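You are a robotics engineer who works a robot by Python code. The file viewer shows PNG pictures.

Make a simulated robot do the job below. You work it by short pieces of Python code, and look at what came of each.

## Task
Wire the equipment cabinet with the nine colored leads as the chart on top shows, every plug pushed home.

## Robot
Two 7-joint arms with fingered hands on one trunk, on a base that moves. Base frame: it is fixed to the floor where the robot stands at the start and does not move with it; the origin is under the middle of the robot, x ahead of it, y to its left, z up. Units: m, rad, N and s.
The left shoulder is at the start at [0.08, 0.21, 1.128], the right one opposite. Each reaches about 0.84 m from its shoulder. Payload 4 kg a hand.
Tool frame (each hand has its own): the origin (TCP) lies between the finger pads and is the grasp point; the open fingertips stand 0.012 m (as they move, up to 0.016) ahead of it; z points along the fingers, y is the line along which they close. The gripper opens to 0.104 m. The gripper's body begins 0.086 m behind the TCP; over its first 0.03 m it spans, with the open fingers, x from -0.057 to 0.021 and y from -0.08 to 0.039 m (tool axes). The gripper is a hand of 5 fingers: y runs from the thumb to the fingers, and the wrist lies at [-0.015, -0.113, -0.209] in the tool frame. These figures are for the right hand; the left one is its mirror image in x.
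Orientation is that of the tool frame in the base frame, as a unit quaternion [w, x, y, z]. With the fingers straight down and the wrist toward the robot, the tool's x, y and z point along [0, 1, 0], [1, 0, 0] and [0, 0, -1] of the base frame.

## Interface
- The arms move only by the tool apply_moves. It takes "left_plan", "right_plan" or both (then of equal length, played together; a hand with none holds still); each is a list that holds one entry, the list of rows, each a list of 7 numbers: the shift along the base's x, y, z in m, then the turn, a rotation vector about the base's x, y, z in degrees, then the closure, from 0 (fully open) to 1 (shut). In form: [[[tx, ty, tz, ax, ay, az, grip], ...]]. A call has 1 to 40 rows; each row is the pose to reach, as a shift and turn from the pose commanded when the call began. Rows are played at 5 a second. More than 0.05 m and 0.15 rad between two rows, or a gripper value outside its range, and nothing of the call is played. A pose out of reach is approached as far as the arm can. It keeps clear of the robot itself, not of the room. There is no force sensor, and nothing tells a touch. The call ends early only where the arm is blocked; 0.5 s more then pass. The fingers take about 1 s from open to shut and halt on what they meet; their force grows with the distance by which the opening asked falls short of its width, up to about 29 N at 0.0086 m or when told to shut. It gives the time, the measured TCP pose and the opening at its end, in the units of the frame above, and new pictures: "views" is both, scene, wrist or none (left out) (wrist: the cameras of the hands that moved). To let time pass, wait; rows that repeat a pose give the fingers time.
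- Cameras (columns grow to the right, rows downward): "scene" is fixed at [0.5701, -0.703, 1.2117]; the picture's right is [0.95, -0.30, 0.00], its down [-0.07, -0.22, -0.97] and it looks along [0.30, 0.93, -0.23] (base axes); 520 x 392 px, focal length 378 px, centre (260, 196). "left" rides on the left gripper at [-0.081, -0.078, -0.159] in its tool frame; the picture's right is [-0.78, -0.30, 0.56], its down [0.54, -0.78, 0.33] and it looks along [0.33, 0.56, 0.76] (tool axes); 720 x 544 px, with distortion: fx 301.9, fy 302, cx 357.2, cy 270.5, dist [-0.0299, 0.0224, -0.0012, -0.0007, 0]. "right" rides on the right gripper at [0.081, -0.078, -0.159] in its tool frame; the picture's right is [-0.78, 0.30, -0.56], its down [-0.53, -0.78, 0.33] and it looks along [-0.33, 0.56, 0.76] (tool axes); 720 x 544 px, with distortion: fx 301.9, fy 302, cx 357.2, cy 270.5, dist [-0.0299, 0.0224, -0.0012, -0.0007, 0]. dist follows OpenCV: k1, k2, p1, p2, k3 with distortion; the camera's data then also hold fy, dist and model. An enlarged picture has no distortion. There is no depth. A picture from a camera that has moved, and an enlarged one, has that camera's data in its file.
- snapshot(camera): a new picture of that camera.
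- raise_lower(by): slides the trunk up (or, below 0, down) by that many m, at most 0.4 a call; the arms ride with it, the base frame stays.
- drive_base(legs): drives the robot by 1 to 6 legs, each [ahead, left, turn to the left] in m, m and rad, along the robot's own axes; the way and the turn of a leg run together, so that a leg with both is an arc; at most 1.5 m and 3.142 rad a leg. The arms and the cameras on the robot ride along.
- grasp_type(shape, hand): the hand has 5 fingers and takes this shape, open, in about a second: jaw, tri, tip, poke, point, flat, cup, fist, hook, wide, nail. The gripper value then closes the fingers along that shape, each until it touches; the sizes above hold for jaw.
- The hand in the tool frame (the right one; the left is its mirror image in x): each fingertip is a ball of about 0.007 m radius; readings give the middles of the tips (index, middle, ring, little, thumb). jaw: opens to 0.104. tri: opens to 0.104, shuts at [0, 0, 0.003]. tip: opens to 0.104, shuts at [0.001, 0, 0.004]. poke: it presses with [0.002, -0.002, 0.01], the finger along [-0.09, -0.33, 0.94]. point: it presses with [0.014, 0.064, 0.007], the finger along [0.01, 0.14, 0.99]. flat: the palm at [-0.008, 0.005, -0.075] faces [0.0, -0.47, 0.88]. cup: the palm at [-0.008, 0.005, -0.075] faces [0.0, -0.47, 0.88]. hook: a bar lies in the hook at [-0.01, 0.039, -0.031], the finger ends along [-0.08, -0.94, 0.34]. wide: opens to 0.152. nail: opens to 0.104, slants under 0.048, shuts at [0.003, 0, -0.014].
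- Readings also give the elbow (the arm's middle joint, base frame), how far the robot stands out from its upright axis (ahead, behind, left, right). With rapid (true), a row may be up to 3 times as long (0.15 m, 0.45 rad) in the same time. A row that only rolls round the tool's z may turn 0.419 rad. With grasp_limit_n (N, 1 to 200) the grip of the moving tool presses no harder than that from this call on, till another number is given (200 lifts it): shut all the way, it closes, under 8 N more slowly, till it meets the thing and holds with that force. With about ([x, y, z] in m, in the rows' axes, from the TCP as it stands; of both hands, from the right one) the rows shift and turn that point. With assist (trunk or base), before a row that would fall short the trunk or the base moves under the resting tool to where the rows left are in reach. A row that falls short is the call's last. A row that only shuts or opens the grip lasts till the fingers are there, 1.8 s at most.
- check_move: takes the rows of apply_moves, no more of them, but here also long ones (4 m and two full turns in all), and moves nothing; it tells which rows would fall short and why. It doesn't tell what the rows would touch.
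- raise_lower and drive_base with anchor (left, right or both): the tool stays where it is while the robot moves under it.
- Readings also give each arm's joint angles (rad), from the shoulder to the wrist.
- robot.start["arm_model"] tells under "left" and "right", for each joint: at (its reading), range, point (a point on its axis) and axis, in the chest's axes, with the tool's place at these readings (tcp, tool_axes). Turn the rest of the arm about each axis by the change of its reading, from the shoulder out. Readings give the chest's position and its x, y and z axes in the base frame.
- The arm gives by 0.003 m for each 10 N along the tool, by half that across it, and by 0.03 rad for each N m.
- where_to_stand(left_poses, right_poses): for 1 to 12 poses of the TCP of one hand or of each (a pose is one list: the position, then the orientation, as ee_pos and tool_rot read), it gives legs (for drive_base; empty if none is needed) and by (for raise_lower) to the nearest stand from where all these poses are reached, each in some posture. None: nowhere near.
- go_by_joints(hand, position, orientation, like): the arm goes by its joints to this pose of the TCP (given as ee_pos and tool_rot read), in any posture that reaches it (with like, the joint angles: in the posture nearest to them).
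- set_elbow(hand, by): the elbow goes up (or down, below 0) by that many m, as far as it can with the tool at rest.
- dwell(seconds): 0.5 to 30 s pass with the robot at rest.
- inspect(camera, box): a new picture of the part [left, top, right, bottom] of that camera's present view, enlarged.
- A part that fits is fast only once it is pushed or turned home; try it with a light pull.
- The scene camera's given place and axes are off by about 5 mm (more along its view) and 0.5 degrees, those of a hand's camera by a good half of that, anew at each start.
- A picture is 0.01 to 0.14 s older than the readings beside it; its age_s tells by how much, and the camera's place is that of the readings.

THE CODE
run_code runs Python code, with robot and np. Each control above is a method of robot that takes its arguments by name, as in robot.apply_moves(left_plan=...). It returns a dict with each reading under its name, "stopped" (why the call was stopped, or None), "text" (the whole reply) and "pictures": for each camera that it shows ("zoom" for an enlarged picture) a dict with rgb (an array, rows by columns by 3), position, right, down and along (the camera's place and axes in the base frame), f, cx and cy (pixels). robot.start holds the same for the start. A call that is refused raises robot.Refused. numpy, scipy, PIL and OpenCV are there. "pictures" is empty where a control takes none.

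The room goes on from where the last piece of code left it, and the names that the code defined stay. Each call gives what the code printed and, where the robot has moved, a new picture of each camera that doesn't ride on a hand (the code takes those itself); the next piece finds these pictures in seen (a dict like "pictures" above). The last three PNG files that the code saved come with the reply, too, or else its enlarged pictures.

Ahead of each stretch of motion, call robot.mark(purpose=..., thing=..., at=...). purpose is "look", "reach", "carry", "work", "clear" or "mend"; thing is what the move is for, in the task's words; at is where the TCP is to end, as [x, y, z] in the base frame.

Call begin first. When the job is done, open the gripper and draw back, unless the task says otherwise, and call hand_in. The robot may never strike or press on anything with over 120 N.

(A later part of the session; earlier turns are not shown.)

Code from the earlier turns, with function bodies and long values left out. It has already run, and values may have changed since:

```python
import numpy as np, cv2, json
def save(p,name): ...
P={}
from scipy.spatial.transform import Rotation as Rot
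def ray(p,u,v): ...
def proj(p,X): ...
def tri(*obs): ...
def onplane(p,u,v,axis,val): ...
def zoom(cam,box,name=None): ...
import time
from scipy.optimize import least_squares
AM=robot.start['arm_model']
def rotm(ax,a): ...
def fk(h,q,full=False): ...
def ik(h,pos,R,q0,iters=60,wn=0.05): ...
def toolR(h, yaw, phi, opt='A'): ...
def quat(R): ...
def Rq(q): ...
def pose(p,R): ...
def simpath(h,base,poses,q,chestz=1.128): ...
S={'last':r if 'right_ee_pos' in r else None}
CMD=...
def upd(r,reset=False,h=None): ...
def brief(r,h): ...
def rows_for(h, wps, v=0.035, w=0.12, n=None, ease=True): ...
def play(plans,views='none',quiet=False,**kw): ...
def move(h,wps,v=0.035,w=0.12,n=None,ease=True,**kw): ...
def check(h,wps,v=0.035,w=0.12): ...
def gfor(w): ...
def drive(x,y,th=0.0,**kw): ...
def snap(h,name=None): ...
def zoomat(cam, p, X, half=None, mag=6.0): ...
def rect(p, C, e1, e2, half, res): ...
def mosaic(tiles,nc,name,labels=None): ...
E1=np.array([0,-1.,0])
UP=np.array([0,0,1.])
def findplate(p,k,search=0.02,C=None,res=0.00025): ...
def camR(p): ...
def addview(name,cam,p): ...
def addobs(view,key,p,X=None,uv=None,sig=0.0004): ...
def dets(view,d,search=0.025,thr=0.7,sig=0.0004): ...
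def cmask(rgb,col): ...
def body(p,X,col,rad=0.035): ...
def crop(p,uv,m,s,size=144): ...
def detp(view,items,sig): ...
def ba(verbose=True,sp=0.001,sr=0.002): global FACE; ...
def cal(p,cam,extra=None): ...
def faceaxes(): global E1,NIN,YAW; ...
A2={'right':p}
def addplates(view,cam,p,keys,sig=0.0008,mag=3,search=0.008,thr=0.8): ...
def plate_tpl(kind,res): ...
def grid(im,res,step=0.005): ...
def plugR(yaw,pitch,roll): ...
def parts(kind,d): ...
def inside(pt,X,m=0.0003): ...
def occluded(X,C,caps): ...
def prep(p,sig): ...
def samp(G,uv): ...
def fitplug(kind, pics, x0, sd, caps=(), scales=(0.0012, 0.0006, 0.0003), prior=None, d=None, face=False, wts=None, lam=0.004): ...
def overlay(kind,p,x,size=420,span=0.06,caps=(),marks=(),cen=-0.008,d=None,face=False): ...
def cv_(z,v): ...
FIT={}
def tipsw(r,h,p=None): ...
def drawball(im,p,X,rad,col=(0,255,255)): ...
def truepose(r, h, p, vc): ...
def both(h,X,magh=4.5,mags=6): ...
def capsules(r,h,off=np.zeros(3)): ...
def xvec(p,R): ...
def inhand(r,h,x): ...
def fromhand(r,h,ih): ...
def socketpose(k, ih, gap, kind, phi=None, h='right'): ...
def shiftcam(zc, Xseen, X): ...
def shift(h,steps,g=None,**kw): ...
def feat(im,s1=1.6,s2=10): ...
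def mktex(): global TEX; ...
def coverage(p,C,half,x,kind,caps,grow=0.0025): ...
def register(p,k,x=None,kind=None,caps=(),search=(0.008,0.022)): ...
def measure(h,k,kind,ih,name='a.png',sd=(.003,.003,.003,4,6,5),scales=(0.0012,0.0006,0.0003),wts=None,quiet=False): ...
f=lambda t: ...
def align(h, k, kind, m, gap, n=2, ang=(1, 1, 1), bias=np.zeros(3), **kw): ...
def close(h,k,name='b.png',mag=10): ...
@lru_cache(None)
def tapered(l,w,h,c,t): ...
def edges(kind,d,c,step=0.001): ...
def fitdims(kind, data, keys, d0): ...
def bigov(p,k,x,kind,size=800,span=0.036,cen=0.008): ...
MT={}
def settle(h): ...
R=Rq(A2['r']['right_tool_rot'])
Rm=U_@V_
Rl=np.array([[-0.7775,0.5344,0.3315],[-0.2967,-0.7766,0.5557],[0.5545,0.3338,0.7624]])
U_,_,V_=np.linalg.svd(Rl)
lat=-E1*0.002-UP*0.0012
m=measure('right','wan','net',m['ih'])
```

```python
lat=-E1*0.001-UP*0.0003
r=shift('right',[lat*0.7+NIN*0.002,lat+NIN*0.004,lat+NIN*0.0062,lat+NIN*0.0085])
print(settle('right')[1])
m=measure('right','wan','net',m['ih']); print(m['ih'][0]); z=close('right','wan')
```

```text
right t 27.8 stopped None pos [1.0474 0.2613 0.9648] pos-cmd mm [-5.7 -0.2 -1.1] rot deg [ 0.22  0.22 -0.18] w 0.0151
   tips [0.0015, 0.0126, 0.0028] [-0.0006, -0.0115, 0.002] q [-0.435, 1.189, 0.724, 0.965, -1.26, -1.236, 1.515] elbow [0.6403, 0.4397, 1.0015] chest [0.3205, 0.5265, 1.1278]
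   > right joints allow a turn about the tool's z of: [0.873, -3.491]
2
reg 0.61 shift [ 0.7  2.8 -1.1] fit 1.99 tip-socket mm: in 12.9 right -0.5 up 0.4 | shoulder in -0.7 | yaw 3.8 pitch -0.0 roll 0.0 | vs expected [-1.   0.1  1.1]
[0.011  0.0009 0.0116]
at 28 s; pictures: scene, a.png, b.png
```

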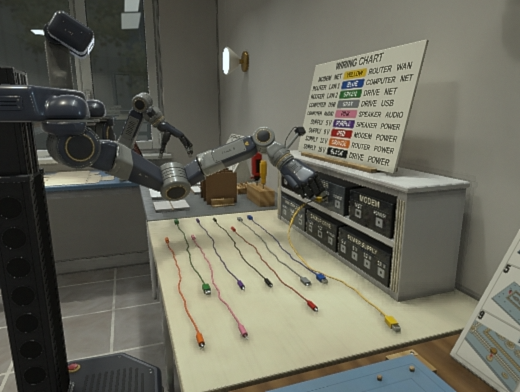

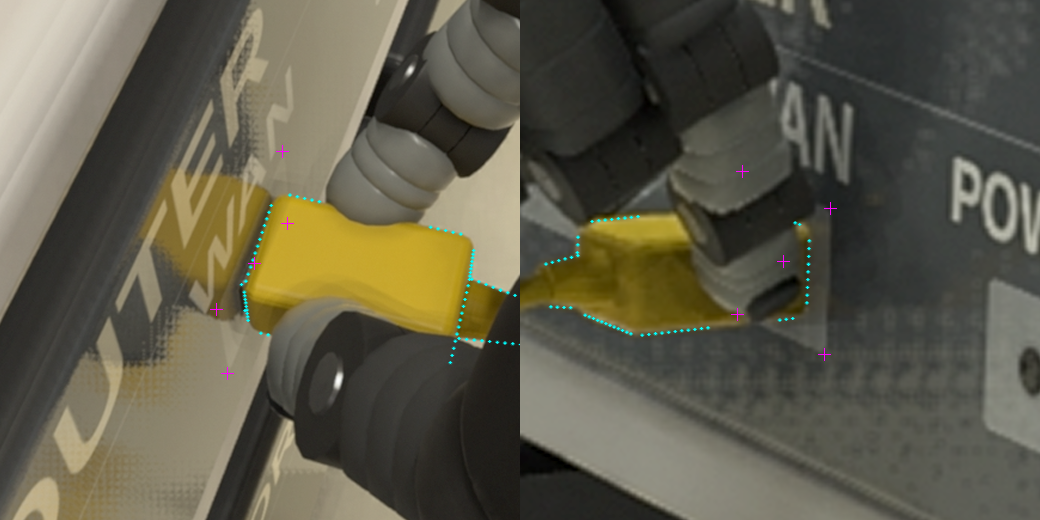

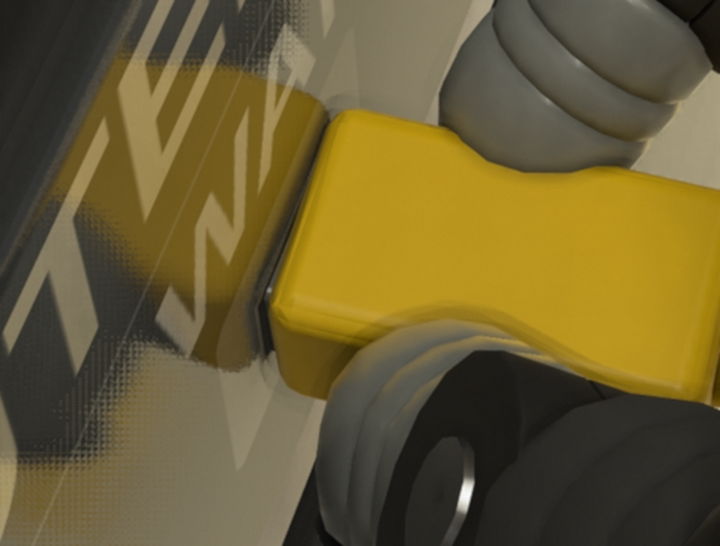

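```python
lat=-E1*0.0012
r=shift('right',[lat+NIN*0.0007,lat+NIN*0.0015])
print(settle('right')[1])
m=measure('right','wan','net',m['ih']); print(m['ih'][0]); z=close('right','wan')
```

```text
right t 28.5 stopped None pos [1.0463 0.2605 0.9662] pos-cmd mm [-8.3 -2.3  0.3] rot deg [ 0.07  0.32 -0.47] w 0.0151
   tips [0.0015, 0.0126, 0.0028] [-0.002, -0.0117, 0.0016] q [-0.431, 1.194, 0.721, 0.953, -1.265, -1.237, 1.524] elbow [0.6459, 0.436, 1.004] chest [0.3209, 0.5264, 1.1278]
   > right joints allow a turn about the tool's z of: [0.873, -3.316]
1
reg 0.59 shift [ 0.8  2.5 -0.9] fit 1.96 tip-socket mm: in 12.7 right -0.5 up 0.0 | shoulder in -0.8 | yaw 3.7 pitch -0.5 roll 0.0 | vs expected [-0.9 -0.9 -1.5]
[0.0093 0.0017 0.0123]
at 29 s; pictures: scene, a.png, b.png
```

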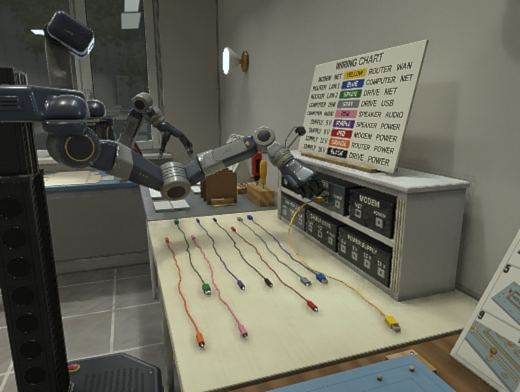

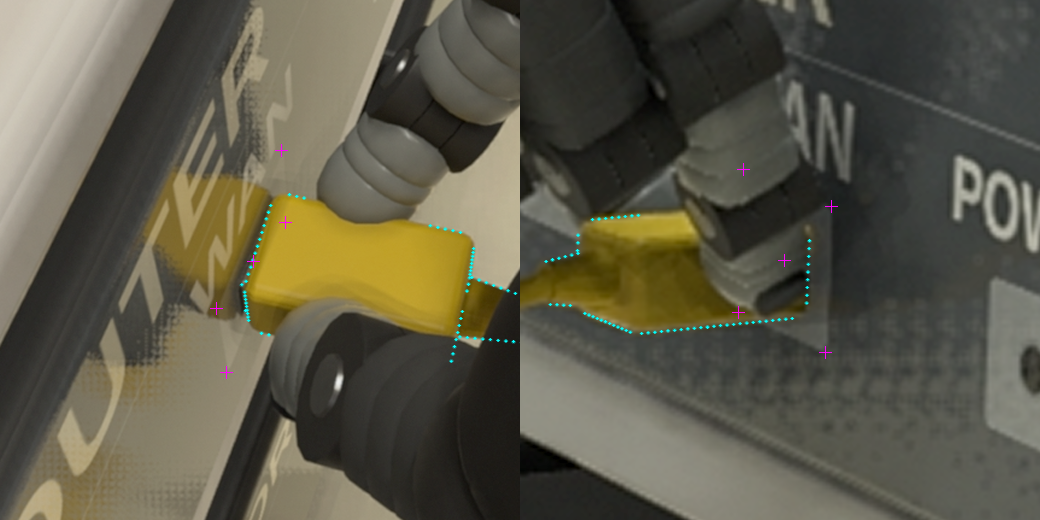

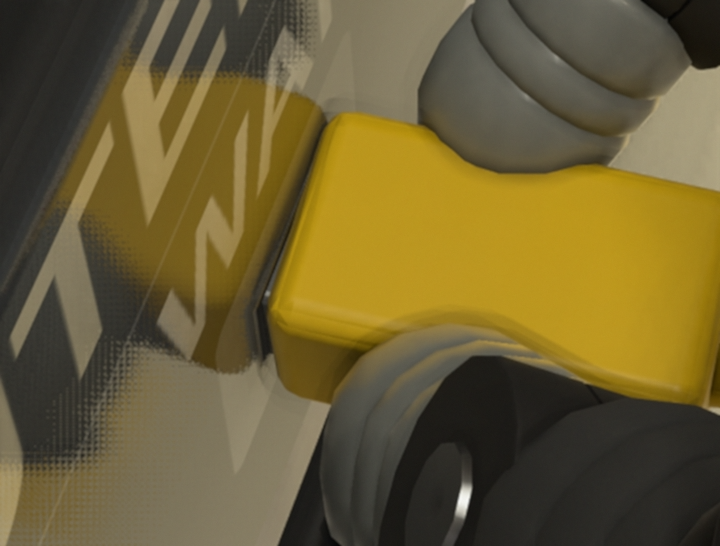

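```python
lat=E1*0.0025
r=shift('right',[lat*0.5-NIN*0.003,lat-NIN*0.006,lat-NIN*0.009,lat-NIN*0.009])
print(settle('right')[1])
m=measure('right','wan','net',m['ih']); print(m['ih'][0]); z=close('right','wan')
```

```text
right t 29.5 stopped None pos [1.0465 0.2614 0.9644] pos-cmd mm [ 0.8  1.5 -1.5] rot deg [ 0.08 -0.03 -0.1 ] w 0.015
   tips [0.0018, 0.012, 0.0025] [-0.0001, -0.0117, 0.0018] q [-0.456, 1.183, 0.75, 1.0, -1.269, -1.222, 1.494] elbow [0.6407, 0.4424, 0.9993] chest [0.3234, 0.5268, 1.1283]
   > right joints allow a turn about the tool's z of: [1.047, -3.491]
1
reg 0.64 shift [ 1.1  1.6 -0.4] fit 1.96 tip-socket mm: in 12.9 right -0.9 up 1.2 | shoulder in -0.6 | yaw 4.4 pitch 1.9 roll -0.7 | vs expected [1.7 1.  2.3]
[0.0121 0.0009 0.0114]
at 29 s; pictures: scene, a.png, b.png
```

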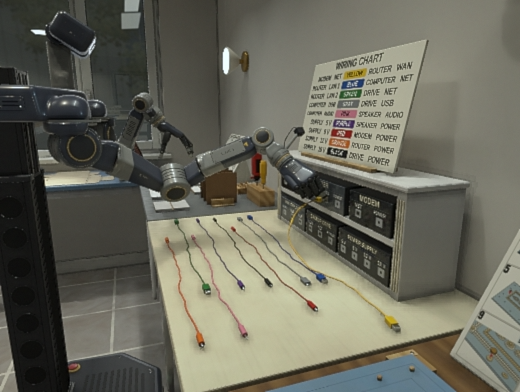

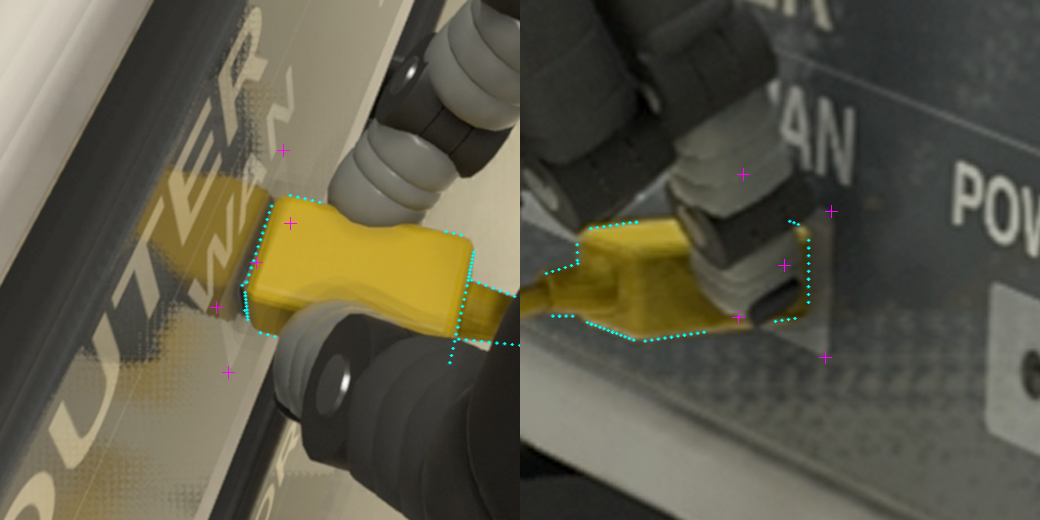

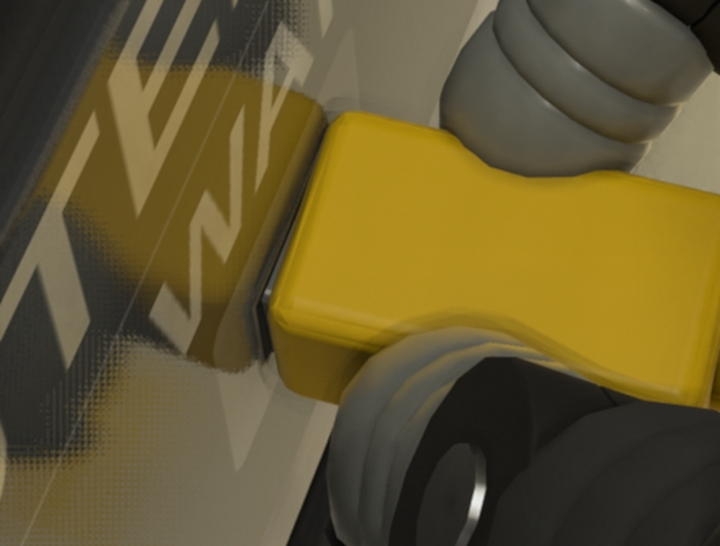

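```python
h='right'; c=CMD[h]; c['p']=c['p']+np.array([-0.0015,0,-0.001])
robot.mark(purpose='clear',thing='yellow lead plug in ROUTER WAN',at=[0.80,0.27,1.06])
r=play({h:[[float(v) for v in list(NIN*0.002)+[0,0,0,gfor(0.03)]]]},quiet=True)
T=c['p']; 
wps=[(T-NIN*0.02+UP*0.022,c['R'],gfor(0.03)),(T-NIN*0.09+UP*0.06,toolR(h,5,56),gfor(0.03)),(np.array([0.76,0.25,1.03]),toolR(h,45,65),gfor(0.03))]
check(h,wps)
r=move(h,wps,views='wrist'); save(r['pictures']['right'],'a.png')
zoom('scene',[250,160,420,345],'b.png')
```

```text
every row is in reach
right fingertips at the last pose, as now bent (base frame): [[0.772, 0.242, 1.028], [0.735, 0.229, 1.08], [0.721, 0.218, 1.079], [0.711, 0.209, 1.078], [0.75, 0.262, 1.028]]
right t 33.2 stopped None pos [0.7605 0.2501 1.0305] pos-cmd mm [0.5 0.1 0.5] rot deg [-0.06 -0.18  0.16] w 0.0276
   tips [-0.0008, 0.0222, 0.0041] [0.0008, -0.0233, 0.0032] q [-0.635, 1.269, 0.934, 2.22, -0.942, -1.873, -0.229] elbow [0.6234, 0.4897, 1.0285] chest [0.3242, 0.5254, 1.1265]
   > right joints allow a turn about the tool's z of: [1.92, -1.222]
at 33 s; pictures: scene, a.png, b.png
```

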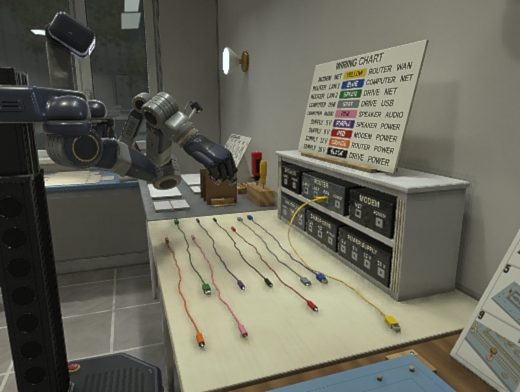

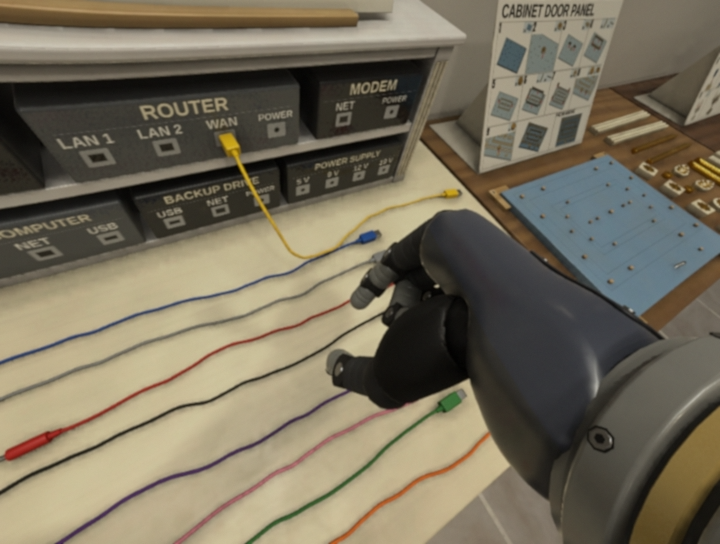

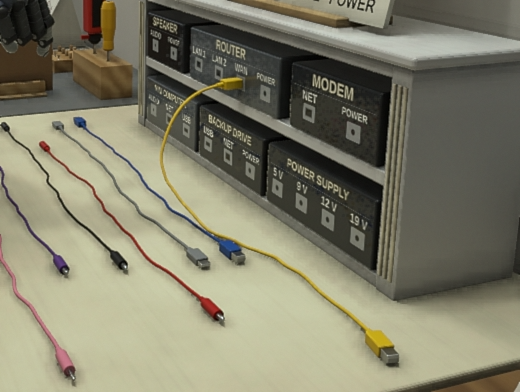

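```python
def Rz(a): return Rot.from_euler('z',a,degrees=True).as_matrix()
def simpath(h,base,poses,q,chestz=1.128,verbose=True):
    B=np.array([base[0],base[1],chestz]); RB=Rz(base[2]); worst=9; emax=0
    for p,R in poses:
        q,e,pts=ik(h,RB.T@(np.array(p)-B)-[0.003,0,0],RB.T@R,q)
        lo,hi=np.array(AM[h]['range']).T; mar=np.min(np.minimum(q-lo,hi-q)); worst=min(worst,mar); emax=max(emax,e)
        if verbose: print(np.array(p).round(3),'err %.4f'%e,'margin %.2f'%mar,q.round(2),'elbow',(RB@pts[3]+B).round(3),'rel',pts[3][:2].round(2))
    return q,worst,emax
SC=cal(P['scene'],'scene')
pr=cal(snap('right'),'right')
Xg=onplane(SC,392.5,323,2,0.8065); print(Xg)
pics=[cal(zoomat('scene',SC,Xg,mag=6),'scene'),cal(zoomat('right',pr,Xg,mag=6),'right')]
x,sc=fitplug('net',pics[:1],np.r_[Xg+[0,-0.010,0],-85,0,0],[.006,.006,0,10,0,0],scales=(0.003,0.0015,0.0006,0.0003)); print(x,sc); FIT['yellowR']=x
mosaic([overlay('net',p,x) for p in pics],2,'a.png')
ql=np.array([0.37,-0.949,-0.824,1.075,-0.11,-1.339,0.185]); print(AM['left']['at'],AM['left']['axis'][0])
qs=[np.array(AM['left']['at'])]
for base in[(0.38,0.2,-30),(0.40,0.12,-25),(0.42,0.1,-20)]:
    print(base)
    T0=np.array([base[0],base[1],0])+Rz(base[2])@[0.358,0.33,1.034]
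    poses=[(T0+(np.array([0.93,-0.05,0.95])-T0)*u,toolR('left',(base[2]-90)*(1-u)-88*u,90-37*u)) for u in np.linspace(0,1,6)]
    poses+=[([1.0,-0.14,0.81],toolR('left',-88,53)),([0.96,0.0,0.95],toolR('left',-45,53)),([1.055,0.1,0.963],toolR('left',2.5,53))]
    simpath('left',base,poses,qs[0])
```

```text
[ 1.0083 -0.147   0.8065]
[  1.0058  -0.1577   0.8065 -98.6894   0.       0.    ] 1.034874793094185
[-1.81863, -1.16099, 2.51973, 2.18393, 1.28893, -2.01236, 0.42586] [-0.0021, -0.0015, 1.0]
(0.38, 0.2, -30)
[0.855 0.307 1.034] err 0.0118 margin 0.00 [-1.78 -1.15  2.48  2.18  1.31 -1.97  0.43] elbow [0.721 0.549 0.993] rel [0.12 0.47]
[0.87  0.235 1.017] err 0.0261 margin 0.00 [-1.87 -1.15  2.3   2.16  1.18 -1.83  0.74] elbow [0.738 0.536 0.995] rel [0.14 0.47]
[0.885 0.164 1.   ] err 0.0772 margin 0.00 [-1.87 -1.15  2.1   2.12  1.07 -1.64  1.06] elbow [0.737 0.538 0.998] rel [0.14 0.47]
[0.9   0.093 0.984] err 0.1449 margin 0.00 [-1.87 -1.15  1.94  2.07  0.91 -1.5   1.38] elbow [0.737 0.54  1.001] rel [0.14 0.47]
[0.915 0.021 0.967] err 0.2299 margin 0.00 [-1.87 -1.15  1.8   2.03  0.72 -1.42  1.71] elbow [0.738 0.542 1.003] rel [0.14 0.47]
[ 0.93 -0.05  0.95] err 0.3352 margin 0.00 [-1.87 -1.15  1.69  2.02  0.48 -1.45  2.06] elbow [0.738 0.543 1.005] rel [0.14 0.48]
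[ 1.   -0.14  0.81] err 0.4662 margin 0.00 [-1.87 -0.86  1.58  1.66  0.09 -1.21  2.04] elbow [0.705 0.512 0.934] rel [0.13 0.43]
[0.96 0.   0.95] err 0.4216 margin 0.00 [-1.87 -1.15  1.63  2.04  0.37 -2.01  2.81] elbow [0.738 0.543 1.006] rel [0.14 0.48]
[1.055 0.1   0.963] err 0.3946 margin 0.00 [-1.87 -1.15  1.77  1.62  0.55 -2.01  3.  ] elbow [0.738 0.542 1.004] rel [0.14 0.47]
(0.4, 0.12, -25)
[0.864 0.268 1.034] err 0.0118 margin 0.00 [-1.78 -1.15  2.48  2.18  1.31 -1.97  0.43] elbow [0.709 0.498 0.993] rel [0.12 0.47]
[0.877 0.204 1.017] err 0.0153 margin 0.00 [-1.87 -1.15  2.32  2.18  1.21 -1.85  0.71] elbow [0.728 0.485 0.995] rel [0.14 0.47]
[0.89  0.141 1.   ] err 0.0516 margin 0.00 [-1.87 -1.15  2.13  2.16  1.11 -1.66  1.  ] elbow [0.727 0.488 0.997] rel [0.14 0.47]
[0.904 0.077 0.984] err 0.1026 margin 0.00 [-1.87 -1.15  1.96  2.13  0.97 -1.5   1.3 ] elbow [0.726 0.49  1.   ] rel [0.14 0.47]
[0.917 0.014 0.967] err 0.1698 margin 0.00 [-1.87 -1.15  1.81  2.11  0.78 -1.39  1.6 ] elbow [0.726 0.491 1.003] rel [0.14 0.47]
[ 0.93 -0.05  0.95] err 0.2549 margin 0.00 [-1.87 -1.15  1.68  2.09  0.55 -1.36  1.92] elbow [0.727 0.492 1.005] rel [0.14 0.48]
[ 1.   -0.14  0.81] err 0.3868 margin 0.00 [-1.87 -0.81  1.58  1.71  0.12 -1.12  1.88] elbow [0.69  0.451 0.922] rel [0.12 0.42]
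[0.96 0.   0.95] err 0.3604 margin 0.00 [-1.87 -1.15  1.63  2.15  0.35 -2.01  2.7 ] elbow [0.727 0.493 1.006] rel [0.14 0.48]
[1.055 0.1   0.963] err 0.3513 margin 0.00 [-1.87 -1.15  1.74  1.71  0.56 -2.01  3.  ] elbow [0.727 0.492 1.004] rel [0.14 0.48]
(0.42, 0.1, -20)
[0.869 0.288 1.034] err 0.0118 margin 0.00 [-1.78 -1.15  2.48  2.18  1.31 -1.97  0.43] elbow [0.695 0.503 0.993] rel [0.12 0.47]
[0.881 0.22  1.017] err 0.0174 margin 0.00 [-1.87 -1.15  2.32  2.2   1.22 -1.85  0.72] elbow [0.714 0.493 0.995] rel [0.14 0.47]
[0.894 0.153 1.   ] err 0.0575 margin 0.00 [-1.87 -1.15  2.12  2.19  1.13 -1.66  1.03] elbow [0.713 0.495 0.997] rel [0.14 0.47]
[0.906 0.085 0.984] err 0.1139 margin 0.00 [-1.87 -1.15  1.95  2.18  0.98 -1.51  1.33] elbow [0.713 0.497 1.   ] rel [0.14 0.47]
[0.918 0.018 0.967] err 0.1875 margin 0.00 [-1.87 -1.15  1.8   2.16  0.78 -1.4   1.64] elbow [0.713 0.499 1.003] rel [0.14 0.47]
[ 0.93 -0.05  0.95] err 0.2799 margin 0.00 [-1.87 -1.15  1.66  2.16  0.53 -1.39  1.95] elbow [0.713 0.5   1.005] rel [0.14 0.48]
[ 1.   -0.14  0.81] err 0.4016 margin 0.00 [-1.87 -0.74  1.58  1.78  0.07 -1.15  1.84] elbow [0.67  0.442 0.906] rel [0.12 0.41]
[0.96 0.   0.95] err 0.3738 margin 0.00 [-1.87 -1.15  1.61  2.22  0.3  -2.01  2.68] elbow [0.713 0.5   1.006] rel [0.14 0.48]
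[1.055 0.1   0.963] err 0.3618 margin 0.00 [-1.87 -1.15  1.73  1.79  0.54 -2.01  3.  ] elbow [0.713 0.499 1.004] rel [0.14 0.48]
at 33 s; pictures: a.png
```

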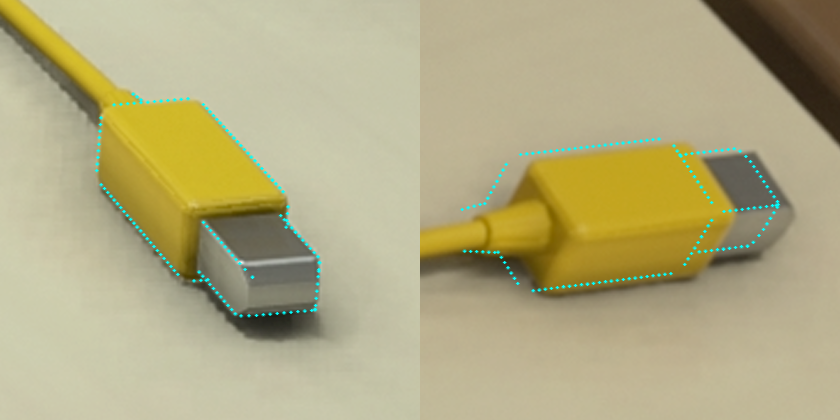

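```python
qn=np.array([-0.37,0.949,0.824,1.075,0.11,-1.339,-0.185])
T,R=fk('right',qn); T2,R2=fk('left',qn); print(T,T2)
for base in[(0.38,0.2,-30),(0.40,0.14,-25),(0.42,0.1,-20)]:
    print(base)
    poses=[([0.85,0.1,1.03],toolR('left',-75,65)),([0.99,-0.13,0.87],toolR('left',-95,53)),([1.007,-0.14,0.81],toolR('left',-95,53)),([0.96,0.0,0.95],toolR('left',-45,53)),([1.055,0.1,0.963],toolR('left',2.5,53))]
    simpath('left',base,poses,qn)
base=(0.40,0.14,-25); B=np.array([base[0],base[1],1.128]); RB=Rz(base[2])
q1,_,_=simpath('left',base,[([0.85,0.1,1.03],toolR('left',-75,65))],qn)
for u in np.linspace(0,1,11):
    T,R,pts,_=fk('left',np.array(AM['left']['at'])*(1-u)+q1*u,True); print((RB@T+B).round(2),(RB@pts[3]+B).round(2),(RB@pts[5]+B).round(2))
```

```text
[ 0.6684 -0.0808 -0.2647] [ 0.6684  0.0782 -0.2645]
(0.38, 0.2, -30)
[0.85 0.1  1.03] err 0.0000 margin 0.41 [-1.25  1.38  1.06  2.16 -1.29 -1.46  0.13] elbow [0.477 0.058 1.063] rel [ 0.15 -0.07]
[ 0.99 -0.13  0.87] err 0.0000 margin 1.05 [-0.81  1.11  1.25  1.18 -0.53 -0.91  0.25] elbow [0.594 0.079 0.989] rel [0.25 0.  ]
[ 1.007 -0.14   0.81 ] err 0.0000 margin 0.95 [-0.71  1.    1.16  0.98 -0.44 -0.77  0.3 ] elbow [0.617 0.101 0.961] rel [0.26 0.03]
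[0.96 0.   0.95] err 0.0000 margin 0.74 [-1.13  1.1   1.13  1.57 -1.4  -1.14  1.3 ] elbow [0.512 0.08  0.985] rel [ 0.17 -0.04]
[1.055 0.1   0.963] err 0.0000 margin 0.45 [-0.65  1.28  0.99  0.96 -1.82 -1.56  2.11] elbow [0.647 0.074 1.032] rel [0.29 0.02]
(0.4, 0.14, -25)
[0.85 0.1  1.03] err 0.0000 margin 0.29 [-1.29  1.46  1.07  2.28 -1.29 -1.47 -0.07] elbow [0.494 0.005 1.087] rel [ 0.14 -0.08]
[ 0.99 -0.13  0.87] err 0.0000 margin 0.92 [-0.95  1.09  1.34  1.36 -0.46 -1.    0.09] elbow [0.589 0.033 0.986] rel [ 0.22 -0.02]
[ 1.007 -0.14   0.81 ] err 0.0000 margin 1.02 [-0.85  0.95  1.24  1.18 -0.33 -0.87  0.16] elbow [0.608 0.06  0.948] rel [0.22 0.02]
[0.96 0.   0.95] err 0.0000 margin 0.61 [-1.26  1.07  1.19  1.74 -1.32 -1.13  1.16] elbow [0.509 0.04  0.979] rel [ 0.14 -0.04]
[1.055 0.1   0.963] err 0.0000 margin 0.53 [-0.77  1.23  1.04  1.17 -1.81 -1.48  1.97] elbow [0.641 0.029 1.018] rel [0.27 0.  ]
(0.42, 0.1, -20)
[0.85 0.1  1.03] err 0.0000 margin 0.22 [-1.34  1.52  1.06  2.34 -1.3  -1.49 -0.2 ] elbow [ 0.512 -0.026  1.102] rel [ 0.13 -0.09]
[ 0.99 -0.13  0.87] err 0.0000 margin 0.81 [-1.06  1.09  1.39  1.46 -0.42 -1.05  0.01] elbow [0.589 0.005 0.987] rel [ 0.19 -0.03]
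[ 1.007 -0.14   0.81 ] err 0.0000 margin 0.90 [-0.97  0.92  1.28  1.28 -0.28 -0.93  0.09] elbow [0.605 0.037 0.942] rel [0.2 0. ]
[0.96 0.   0.95] err 0.0000 margin 0.51 [-1.35  1.04  1.21  1.84 -1.26 -1.15  1.07] elbow [0.512 0.019 0.97 ] rel [ 0.11 -0.04]
[1.055 0.1   0.963] err 0.0000 margin 0.57 [-0.88  1.2   1.06  1.28 -1.79 -1.44  1.89] elbow [0.64  0.003 1.011] rel [ 0.24 -0.02]
[0.85 0.1  1.03] err 0.0000 margin 0.29 [-1.29  1.46  1.07  2.28 -1.29 -1.47 -0.07] elbow [0.494 0.005 1.087] rel [ 0.14 -0.08]
[0.86 0.29 1.04] [0.72 0.51 0.99] [0.76 0.35 1.24]
[0.87 0.29 0.97] [0.68 0.49 0.93] [0.78 0.35 1.18]
[0.87 0.28 0.9 ] [0.64 0.45 0.88] [0.79 0.34 1.12]
[0.85 0.26 0.85] [0.59 0.39 0.85] [0.78 0.32 1.07]
[0.83 0.22 0.81] [0.55 0.33 0.83] [0.77 0.28 1.04]
[0.82 0.17 0.8 ] [0.52 0.26 0.83] [0.75 0.24 1.02]
[0.81 0.13 0.82] [0.5  0.19 0.85] [0.74 0.2  1.03]
[0.81 0.09 0.85] [0.48 0.12 0.89] [0.73 0.17 1.06]
[0.82 0.07 0.91] [0.48 0.07 0.95] [0.72 0.15 1.11]
[0.83 0.07 0.97] [0.48 0.03 1.01] [0.72 0.15 1.16]
[0.85 0.1  1.03] [0.49 0.01 1.09] [0.71 0.17 1.21]
at 33 s; pictures: none, as the robot has not moved
```

```python
def parkpose(h):
    bx,by,bt=S['last']['robot x, y, heading']; s=1 if h=='left' else -1
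    return np.array([bx,by,0])+Rz(np.degrees(bt))@np.array([0.42,0.40*s,1.05]),toolR(h,np.degrees(bt)-35*s,65)
simpath('left',(0.33,0.1,-20),[([0.82,0.1,1.04],toolR('left',-70,65)),([0.99,-0.13,0.87],toolR('left',-95,53)),([1.007,-0.14,0.81],toolR('left',-95,53)),([0.96,0.0,0.95],toolR('left',-45,53)),([1.055,0.1,0.963],toolR('left',2.5,53))],qn)
Tp,Rp=parkpose('right'); robot.mark(purpose='clear',thing='right hand to rest',at=list(Tp))
r=move('right',[(Tp,Rp,gfor(0.03))],v=0.04)
robot.mark(purpose='reach',thing='yellow lead, right plug',at=[1.0,-0.13,0.87])
r=drive(0.33,0.1,np.radians(-20))
r=robot.grasp_type(shape='tip',hand='left'); upd(r); brief(r,'left'); brief(r,'right')
```

```text
[0.82 0.1  1.04] err 0.0000 margin 0.41 [-1.16  1.51  1.09  2.16 -1.25 -1.47 -0.09] elbow [ 0.476 -0.03   1.1  ] rel [ 0.18 -0.07]
[ 0.99 -0.13  0.87] err 0.0000 margin 0.99 [-0.73  1.17  1.3   1.09 -0.45 -0.97 -0.  ] elbow [0.586 0.018 1.008] rel [0.27 0.01]
[ 1.007 -0.14   0.81 ] err 0.0000 margin 0.84 [-0.62  1.06  1.2   0.87 -0.33 -0.82  0.04] elbow [0.605 0.045 0.977] rel [0.28 0.04]
[0.96 0.   0.95] err 0.0000 margin 0.81 [-1.05  1.14  1.18  1.57 -1.21 -1.05  1.02] elbow [0.501 0.    0.996] rel [ 0.19 -0.04]
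[1.055 0.1   0.963] err 0.0000 margin 0.56 [-0.56  1.29  0.93  0.85 -1.72 -1.45  2.02] elbow [0.636 0.034 1.034] rel [0.31 0.04]
right t 34.6 stopped None pos [0.7327 0.1196 1.0502] pos-cmd mm [-1.6 -0.1  0.2] rot deg [-0.26  0.14  0.14] w 0.0276
   tips [-0.0008, 0.0222, 0.0041] [0.0008, -0.0233, 0.0032] q [-0.295, 1.56, 1.089, 2.096, -1.054, -1.759, -0.503] elbow [0.681, 0.4128, 1.1177] chest [0.3224, 0.5254, 1.1284]
   > right joints allow a turn about the tool's z of: [2.094, -1.047]
base [0.2594, 0.103, -0.356] None [0.2612, 0.1031, 1.1306] [[0.9368, -0.3499, -0.0022], [0.3499, 0.9368, -0.0001], [0.0021, -0.0007, 1.0]]
left t 38.6 stopped None pos [0.7107 0.2896 1.0331] pos-cmd mm [-1.7  1.5 -0.4] rot deg [-0.07  0.09 -0.  ] w 0.1015
   tips [-0.0002, 0.0564, 0.0032] [-0.0002, -0.0592, 0.0019] q [-1.817, -1.157, 2.519, 2.185, 1.286, -2.011, 0.422] elbow [0.5444, 0.5011, 0.9919] chest [0.2614, 0.1035, 1.1292]
right t 38.6 stopped None pos [ 0.5096 -0.4168  1.0506] pos-cmd mm [-0.1  0.6  0.4] rot deg [0. 0. 0.] w 0.0276
   tips [-0.0008, 0.0222, 0.0041] [0.0008, -0.0233, 0.0032] q [-0.293, 1.56, 1.089, 2.096, -1.054, -1.759, -0.501] elbow [0.5622, -0.1235, 1.1171] chest [0.2614, 0.1035, 1.1292]
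at 39 s; pictures: scene
```

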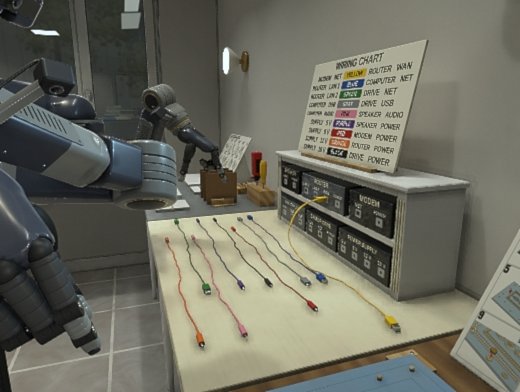

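```python
def drive(x,y,th=0.0,**kw):
    bx,by,bt=S['last']['robot x, y, heading']; d=Rz(-np.degrees(bt))[:2,:2]@[x-bx,y-by]; t=th-bt if abs(th-bt)>0.02 else 0.0
    if t: d=np.linalg.solve(np.array([[np.sin(t),-(1-np.cos(t))],[1-np.cos(t),np.sin(t)]])/t,d)
    r=robot.drive_base(legs=[[float(d[0]),float(d[1]),float(t)]],**kw); upd(r,reset=True); print('base',r['robot x, y, heading'],r['stopped']); return r
def swivel(h,pos,R,q0,verbose=True):
    # postures along the elbow's circle (chest axes)
    out=[]; lo,hi=np.array(AM[h]['range']).T; q,e,pts=ik(h,pos,R,q0); 
    for sg in(1,-1):
        qq=q.copy(); prev=None
        for it in range(40):
            T,RT,pts,axs=fk(h,qq,True); J=np.vstack([np.cross(axs,T-pts).T,0.3*axs.T]); n=np.linalg.svd(J)[2][-1]
            n=n*sg*np.sign(n[2]) if prev is None else n*np.sign(n@prev); prev=n
            qq,e,pts=ik(h,pos,R,qq+0.12*n,iters=8,wn=0); mar=np.min(np.minimum(qq-lo,hi-qq))
            if e>0.002 or mar<0.03: break
            out.append((sg*(it+1),qq.copy(),pts[3].copy(),mar))
    out.sort(key=lambda a:a[0])
    if verbose:
        for s_,qq,el,mar in out[::3]: print('   ',qq.round(2),'elbow',el.round(2),'m %.2f'%mar)
    return out
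qr=np.array(S['last']['right_joint angles'])
for pos,yaw,phi in[((0.42,-0.40,-0.08),35,65),((0.45,-0.42,-0.13),20,40)]:
    print(pos,yaw,phi); swivel('right',np.array(pos),toolR('right',yaw,phi),qr)
base=(0.33,0.1,-20.4); B=np.array([base[0],base[1],1.128]); RB=Rz(base[2])
for pos,yaw,phi in[((0.88,0.12,1.02),-65,50),((1.007,-0.14,0.81),-95,53),((1.055,0.1,0.963),2.5,53)]:
    print(pos,yaw,phi); swivel('left',RB.T@(np.array(pos)-B),RB.T@toolR('left',yaw,phi),qn)
```

```text
(0.42, -0.4, -0.08) 35 65
    [-0.16  1.32  0.91  2.08 -0.84 -1.96 -0.31] elbow [ 0.36 -0.15 -0.09] m 0.05
    [-0.28  1.49  1.05  2.08 -1.   -1.8  -0.44] elbow [ 0.36 -0.11 -0.03] m 0.21
    [-0.37  1.68  1.18  2.08 -1.14 -1.61 -0.55] elbow [ 0.35 -0.09  0.03] m 0.40
    [-0.47  1.97  1.33  2.08 -1.3  -1.33 -0.65] elbow [ 0.32 -0.07  0.11] m 0.20
(0.45, -0.42, -0.13) 20 40
    [ 1.75  0.96 -1.25  2.2   0.61 -1.28  1.67] elbow [ 0.02 -0.45 -0.18] m 0.11
    [ 1.65  0.77 -1.08  2.2   0.54 -1.39  1.49] elbow [ 0.05 -0.41 -0.22] m 0.22
    [ 1.49  0.62 -0.86  2.2   0.47 -1.48  1.33] elbow [ 0.08 -0.38 -0.25] m 0.36
    [ 1.29  0.53 -0.63  2.2   0.41 -1.54  1.2 ] elbow [ 0.1  -0.35 -0.27] m 0.36
    [ 1.08  0.47 -0.38  2.2   0.35 -1.59  1.09] elbow [ 0.13 -0.32 -0.28] m 0.36
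    [ 0.85  0.44 -0.12  2.2   0.3  -1.62  1.  ] elbow [ 0.15 -0.3  -0.28] m 0.36
    [ 0.63  0.44  0.13  2.2   0.24 -1.64  0.9 ] elbow [ 0.17 -0.27 -0.28] m 0.36
    [ 0.4   0.47  0.39  2.2   0.18 -1.67  0.8 ] elbow [ 0.19 -0.25 -0.28] m 0.34
    [ 0.19  0.53  0.63  2.2   0.11 -1.68  0.69] elbow [ 0.22 -0.23 -0.27] m 0.33
    [-0.    0.63  0.87  2.2   0.02 -1.69  0.54] elbow [ 0.24 -0.2  -0.25] m 0.32
    [-0.16  0.77  1.07  2.2  -0.09 -1.68  0.37] elbow [ 0.27 -0.16 -0.22] m 0.32
    [-0.26  0.95  1.24  2.2  -0.21 -1.65  0.17] elbow [ 0.31 -0.13 -0.18] m 0.35
    [-0.32  1.16  1.38  2.2  -0.33 -1.6  -0.04] elbow [ 0.33 -0.11 -0.12] m 0.37
    [-0.35  1.38  1.51  2.2  -0.44 -1.51 -0.25] elbow [ 0.35 -0.09 -0.06] m 0.37
    [-0.35  1.69  1.67  2.2  -0.57 -1.36 -0.52] elbow [ 0.35 -0.09  0.04] m 0.37
    [-0.31  1.92  1.79  2.2  -0.63 -1.23 -0.72] elbow [ 0.34 -0.11  0.11] m 0.25
    [-0.24  2.13  1.94  2.2  -0.67 -1.1  -0.91] elbow [ 0.32 -0.13  0.17] m 0.03
(0.88, 0.12, 1.02) -65 50
    [ 1.17  1.64 -1.42  2.14  0.89 -1.24  2.13] elbow [0.18 0.49 0.02] m 0.42
    [ 1.12  1.42 -1.29  2.14  0.8  -1.41  1.97] elbow [ 0.19  0.48 -0.05] m 0.42
    [ 1.05  1.21 -1.15  2.14  0.7  -1.56  1.81] elbow [ 0.2   0.46 -0.11] m 0.42
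    [ 0.94  1.03 -0.99  2.14  0.57 -1.69  1.64] elbow [ 0.21  0.42 -0.16] m 0.32
    [ 0.79  0.88 -0.81  2.14  0.45 -1.78  1.48] elbow [ 0.22  0.38 -0.2 ] m 0.23
    [ 0.62  0.77 -0.6   2.14  0.32 -1.84  1.32] elbow [ 0.23  0.33 -0.23] m 0.17
    [ 0.43  0.7  -0.38  2.14  0.2  -1.88  1.17] elbow [ 0.24  0.29 -0.24] m 0.13
    [ 0.23  0.67 -0.14  2.14  0.08 -1.89  1.03] elbow [ 0.24  0.25 -0.25] m 0.11
    [ 0.02  0.67  0.09  2.14 -0.03 -1.9   0.89] elbow [ 0.25  0.21 -0.25] m 0.11
    [-0.19  0.69  0.32  2.14 -0.15 -1.89  0.76] elbow [ 0.25  0.17 -0.24] m 0.12
    [-0.38  0.75  0.55  2.14 -0.27 -1.86  0.61] elbow [ 0.25  0.13 -0.23] m 0.15
    [-0.56  0.85  0.76  2.14 -0.4  -1.8   0.45] elbow [ 0.25  0.08 -0.21] m 0.20
    [-0.71  0.99  0.95  2.14 -0.53 -1.72  0.29] elbow [ 0.25  0.04 -0.17] m 0.29
    [-0.83  1.16  1.11  2.14 -0.66 -1.61  0.12] elbow [ 0.25 -0.   -0.13] m 0.40
    [-0.94  1.44  1.3   2.14 -0.8  -1.41 -0.1 ] elbow [ 0.24 -0.04 -0.05] m 0.42
    [-0.98  1.66  1.43  2.14 -0.89 -1.24 -0.25] elbow [ 0.23 -0.05  0.02] m 0.42
    [-1.    1.89  1.55  2.14 -0.95 -1.06 -0.41] elbow [ 0.21 -0.04  0.09] m 0.28
    [-0.99  2.12  1.68  2.14 -0.99 -0.87 -0.56] elbow [ 0.2  -0.02  0.16] m 0.05
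(1.007, -0.14, 0.81) -95 53
    [ 0.09  1.59 -2.46  0.86  1.39 -0.13  1.85] elbow [0.37 0.25 0.02] m 0.10
    [ 0.17  1.51 -2.2   0.86  1.28 -0.24  1.7 ] elbow [ 0.37  0.28 -0.01] m 0.36
    [ 0.23  1.4  -1.95  0.86  1.15 -0.36  1.56] elbow [ 0.36  0.29 -0.04] m 0.62
    [ 0.26  1.28 -1.69  0.86  1.02 -0.46  1.42] elbow [ 0.35  0.3  -0.08] m 0.83
    [ 0.26  1.16 -1.43  0.86  0.88 -0.56  1.27] elbow [ 0.34  0.3  -0.12] m 0.83
    [ 0.23  1.05 -1.16  0.86  0.75 -0.65  1.14] elbow [ 0.32  0.28 -0.15] m 0.83
    [ 0.16  0.96 -0.89  0.86  0.61 -0.71  1.  ] elbow [ 0.31  0.26 -0.18] m 0.83
    [ 0.06  0.89 -0.61  0.86  0.48 -0.77  0.87] elbow [ 0.3   0.23 -0.2 ] m 0.83
    [-0.05  0.85 -0.32  0.86  0.36 -0.81  0.74] elbow [ 0.29  0.2  -0.21] m 0.83
    [-0.17  0.83 -0.03  0.86  0.24 -0.84  0.62] elbow [ 0.28  0.17 -0.22] m 0.83
    [-0.3   0.84  0.25  0.86  0.12 -0.85  0.5 ] elbow [ 0.28  0.14 -0.21] m 0.83
    [-0.42  0.88  0.54  0.86 -0.01 -0.86  0.37] elbow [ 0.27  0.11 -0.2 ] m 0.83
    [-0.54  0.97  0.92  0.86 -0.19 -0.84  0.19] elbow [ 0.28  0.07 -0.18] m 0.83
    [-0.61  1.06  1.19  0.86 -0.33 -0.82  0.05] elbow [ 0.28  0.05 -0.15] m 0.83
    [-0.64  1.17  1.45  0.86 -0.48 -0.77 -0.1 ] elbow [ 0.29  0.03 -0.12] m 0.83
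    [-0.64  1.29  1.71  0.86 -0.62 -0.71 -0.25] elbow [ 0.3   0.02 -0.08] m 0.83
    [-0.61  1.41  1.97  0.86 -0.77 -0.63 -0.4 ] elbow [ 0.31  0.02 -0.04] m 0.60
    [-0.54  1.51  2.22  0.86 -0.91 -0.54 -0.55] elbow [ 0.33  0.04 -0.  ] m 0.34
    [-0.46  1.6   2.48  0.86 -1.05 -0.44 -0.69] elbow [0.34 0.06 0.03] m 0.08
(1.055, 0.1, 0.963) 2.5 53
    [ 0.1   1.83 -2.26  0.84  1.42 -1.58  2.86] elbow [0.36 0.25 0.09] m 0.14
    [ 0.16  1.75 -2.03  0.84  1.19 -1.68  2.83] elbow [0.36 0.27 0.06] m 0.17
    [ 0.19  1.65 -1.79  0.84  0.95 -1.77  2.78] elbow [0.37 0.29 0.03] m 0.22
    [ 0.21  1.55 -1.57  0.84  0.71 -1.84  2.71] elbow [ 0.37  0.29 -0.  ] m 0.17
    [ 0.19  1.45 -1.35  0.84  0.47 -1.9   2.63] elbow [ 0.37  0.28 -0.04] m 0.11
    [ 0.16  1.36 -1.13  0.84  0.22 -1.93  2.53] elbow [ 0.36  0.27 -0.07] m 0.08
    [ 0.11  1.28 -0.9   0.84 -0.03 -1.94  2.43] elbow [ 0.36  0.26 -0.1 ] m 0.07
    [ 0.04  1.22 -0.67  0.84 -0.27 -1.92  2.33] elbow [ 0.35  0.23 -0.12] m 0.08
    [-0.04  1.17 -0.44  0.84 -0.5  -1.89  2.24] elbow [ 0.35  0.21 -0.13] m 0.12
    [-0.14  1.14 -0.2   0.84 -0.73 -1.84  2.16] elbow [ 0.34  0.18 -0.14] m 0.17
    [-0.24  1.13  0.05  0.84 -0.95 -1.77  2.1 ] elbow [ 0.33  0.15 -0.14] m 0.24
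    [-0.34  1.15  0.3   0.84 -1.17 -1.69  2.06] elbow [ 0.33  0.11 -0.14] m 0.32
    [-0.43  1.19  0.56  0.84 -1.38 -1.6   2.03] elbow [ 0.32  0.08 -0.13] m 0.41
    [-0.51  1.25  0.8   0.84 -1.6  -1.5   2.02] elbow [ 0.32  0.06 -0.11] m 0.51
    [-0.59  1.36  1.12  0.84 -1.9  -1.37  2.04] elbow [ 0.31  0.03 -0.07] m 0.64
    [-0.63  1.46  1.35  0.84 -2.14 -1.28  2.09] elbow [ 0.31  0.02 -0.04] m 0.71
    [-0.64  1.56  1.58  0.84 -2.39 -1.2   2.16] elbow [ 0.31  0.01 -0.  ] m 0.48
    [-0.63  1.65  1.79  0.84 -2.63 -1.14  2.24] elbow [0.31 0.02 0.03] m 0.23
at 39 s; pictures: none, as the robot has not moved
```

```python
def chestframe():
    r=S['last']; return np.array(r['chest position']),np.array(r['chest axes']).T
def gojoints(h,pos,R,like):
    r=robot.go_by_joints(hand=h,position=[float(v) for v in pos],orientation=[float(v) for v in quat(R)],like=[float(v) for v in like]); upd(r); CMD[h]['p']=np.array(pos,float); CMD[h]['R']=R; brief(r,h); return r
def parkpose(h):
    bx,by,bt=S['last']['robot x, y, heading']; s=1 if h=='left' else -1
    return np.array([bx,by,0])+Rz(np.degrees(bt))@np.array([0.45,0.42*s,1.01]),toolR(h,np.degrees(bt)-20*s,40)
QPARK=[0.4,0.47,0.39,2.2,0.18,-1.67,0.8]
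Tp,Rp=parkpose('right'); robot.mark(purpose='clear',thing='right hand to rest',at=list(Tp))
r=gojoints('right',Tp,Rp,QPARK)
robot.mark(purpose='reach',thing='yellow lead, right plug',at=[1.0,-0.13,0.87])
r=gojoints('left',[0.83,0.08,1.02],toolR('left',-68,50),[-0.56,0.9,0.76,2.0,-0.4,-1.75,0.45])
r=drive(0.335,0.10,S['last']['robot x, y, heading'][2])
```

```text
right t 40.0 stopped None pos [ 0.5356 -0.4475  1.0102] pos-cmd mm [0.8 0.1 0.2] rot deg [-0.06  0.1   0.25] w 0.0276
   tips [-0.0008, 0.0222, 0.0041] [0.0008, -0.0233, 0.0032] q [-0.33, 1.443, 1.482, 2.197, -0.501, -1.531, -0.272] elbow [0.5593, -0.1092, 1.0909] chest [0.2615, 0.1035, 1.1288]
Traceback (most recent call last):
  File "code48", line 13, in <module>
    r=gojoints('left',[0.83,0.08,1.02],toolR('left',-68,50),[-0.56,0.9,0.76,2.0,-0.4,-1.75,0.45])
  File "code48", line 5, in gojoints
    r=robot.go_by_joints(hand=h,position=[float(v) for v in pos],orientation=[float(v) for v in quat(R)],like=[float(v) for v in like]); upd(r); CMD[h]['p']=np.array(pos,float); CMD[h]['R']=R; brief(r,h); return r
Refused: it found no way there; nothing moved
at 40 s; pictures: scene
```

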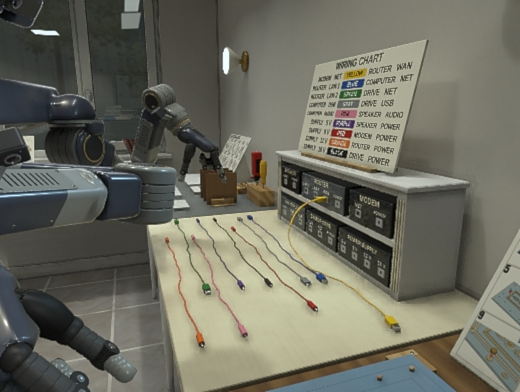

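```python
def jpath(h,qa,qb,n=11):
    return np.array([np.r_[fk(h,np.array(qa)*(1-u)+np.array(qb)*u,True)[0]] for u in np.linspace(0,1,n)])
print(jpath('right',[-0.293,1.56,1.089,2.096,-1.054,-1.759,-0.501],QPARK).round(2))
qa=np.array(S['last']['left_joint angles']); lo,hi=np.array(AM['left']['range']).T
def obj(q):
    p=jpath('left',qa,q,9); T,R,pts,_=fk('left',q,True); dip=min(p[0,2],p[-1,2])-p[:,2].min()
    d=p[-1]-p[0]; dev=np.linalg.norm(np.cross(p-p[0],d/np.linalg.norm(d)),axis=1).max()
    Rt=toolR('left',-45,40)
    return np.r_[30*max(0,dip-0.02),30*max(0,dev-0.12),(T-[0.52,0.15,-0.12])*[3,2,5],0.4*Rot.from_matrix(R@Rt.T).as_rotvec(),3*max(0,0.35-q[1]),5*np.maximum(0,0.15-np.minimum(q-lo,hi-q))]
for q0_ in([-0.5,0.5,0.7,2.2,-0.3,-1.5,0.4],[0.2,0.5,0.0,2.2,0.1,-1.5,0.9],[-1,0.5,1.5,2.2,0.3,-1.5,0.4]):
    s=least_squares(obj,q0_); q=s.x; T,R,pts,_=fk('left',q,True); print(s.cost,q.round(2),T,'z',R[:,2].round(2),'x',R[:,0].round(2),'elbow',pts[3].round(2)); print(jpath('left',qa,q,9)[:,2].round(2))
```

```text
[[ 0.41 -0.4  -0.08]
 [ 0.42 -0.43 -0.07]
 [ 0.42 -0.45 -0.06]
 [ 0.42 -0.47 -0.05]
 [ 0.43 -0.48 -0.04]
 [ 0.43 -0.48 -0.04]
 [ 0.44 -0.48 -0.05]
 [ 0.44 -0.47 -0.06]
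 [ 0.45 -0.46 -0.08]
 [ 0.45 -0.44 -0.11]
 [ 0.45 -0.42 -0.13]]
0.03074140143731209 [-1.72  0.35  2.08  2.22  0.6  -0.78  0.39] [ 0.4965  0.1878 -0.1423] z [ 0.75 -0.61 -0.27] x [-0.03  0.37 -0.93] elbow [ 0.04  0.1  -0.28]
[-0.09 -0.12 -0.14 -0.15 -0.16 -0.16 -0.16 -0.15 -0.14]
2.8629021898500255 [ 1.74  1.11  0.11  2.72  2.76 -1.94  0.78] [ 0.1473  0.1751 -0.1385] z [-0.05 -0.12 -0.99] x [ 0.4   0.91 -0.13] elbow [ 0.04  0.47 -0.15]
[-0.09 -0.18 -0.2  -0.14 -0.07 -0.02 -0.02 -0.07 -0.14]
0.03074140144891994 [-1.72  0.35  2.08  2.22  0.6  -0.78  0.39] [ 0.4965  0.1878 -0.1423] z [ 0.75 -0.61 -0.27] x [-0.03  0.37 -0.93] elbow [ 0.04  0.1  -0.28]
[-0.09 -0.12 -0.14 -0.15 -0.16 -0.16 -0.16 -0.15 -0.14]
at 40 s; pictures: none, as the robot has not moved
```

```python
robot.mark(purpose='clear',thing='right elbow out of the way',at=list(CMD['right']['p']))
r=robot.set_elbow(hand='right',by=-0.22); upd(r); brief(r,'right')
robot.mark(purpose='reach',thing='yellow lead, right plug',at=[1.0,-0.13,0.87])
done=False
for pos,yaw,phi,like in[([0.83,0.08,1.02],-68,50,[-0.56,0.9,0.76,2.0,-0.4,-1.75,0.45]),([0.82,0.08,0.97],-68,40,[-0.56,0.7,0.76,2.0,-0.3,-1.5,0.45]),([0.80,0.10,0.96],-65,25,[-0.8,0.55,1.0,2.1,-0.1,-1.2,0.4])]:
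    try:
        r=gojoints('left',pos,toolR('left',yaw,phi),like); done=True; break
    except robot.Refused as e: print(pos,e)
```

```text
right t 42.0 stopped None pos [ 0.5352 -0.4472  1.0108] pos-cmd mm [0.4 0.4 0.8] rot deg [-0.06  0.1   0.25] w 0.0276
   tips [-0.0008, 0.0222, 0.0041] [0.0008, -0.0233, 0.0032] q [0.145, 0.613, 0.707, 2.199, 0.066, -1.74, 0.618] elbow [0.4073, -0.1843, 0.8756] chest [0.2612, 0.1034, 1.1291]
[0.83, 0.08, 1.02] it found no way there; nothing moved
[0.82, 0.08, 0.97] it found no way there; nothing moved
[0.8, 0.1, 0.96] it found no way there; nothing moved
at 42 s; pictures: scene
```

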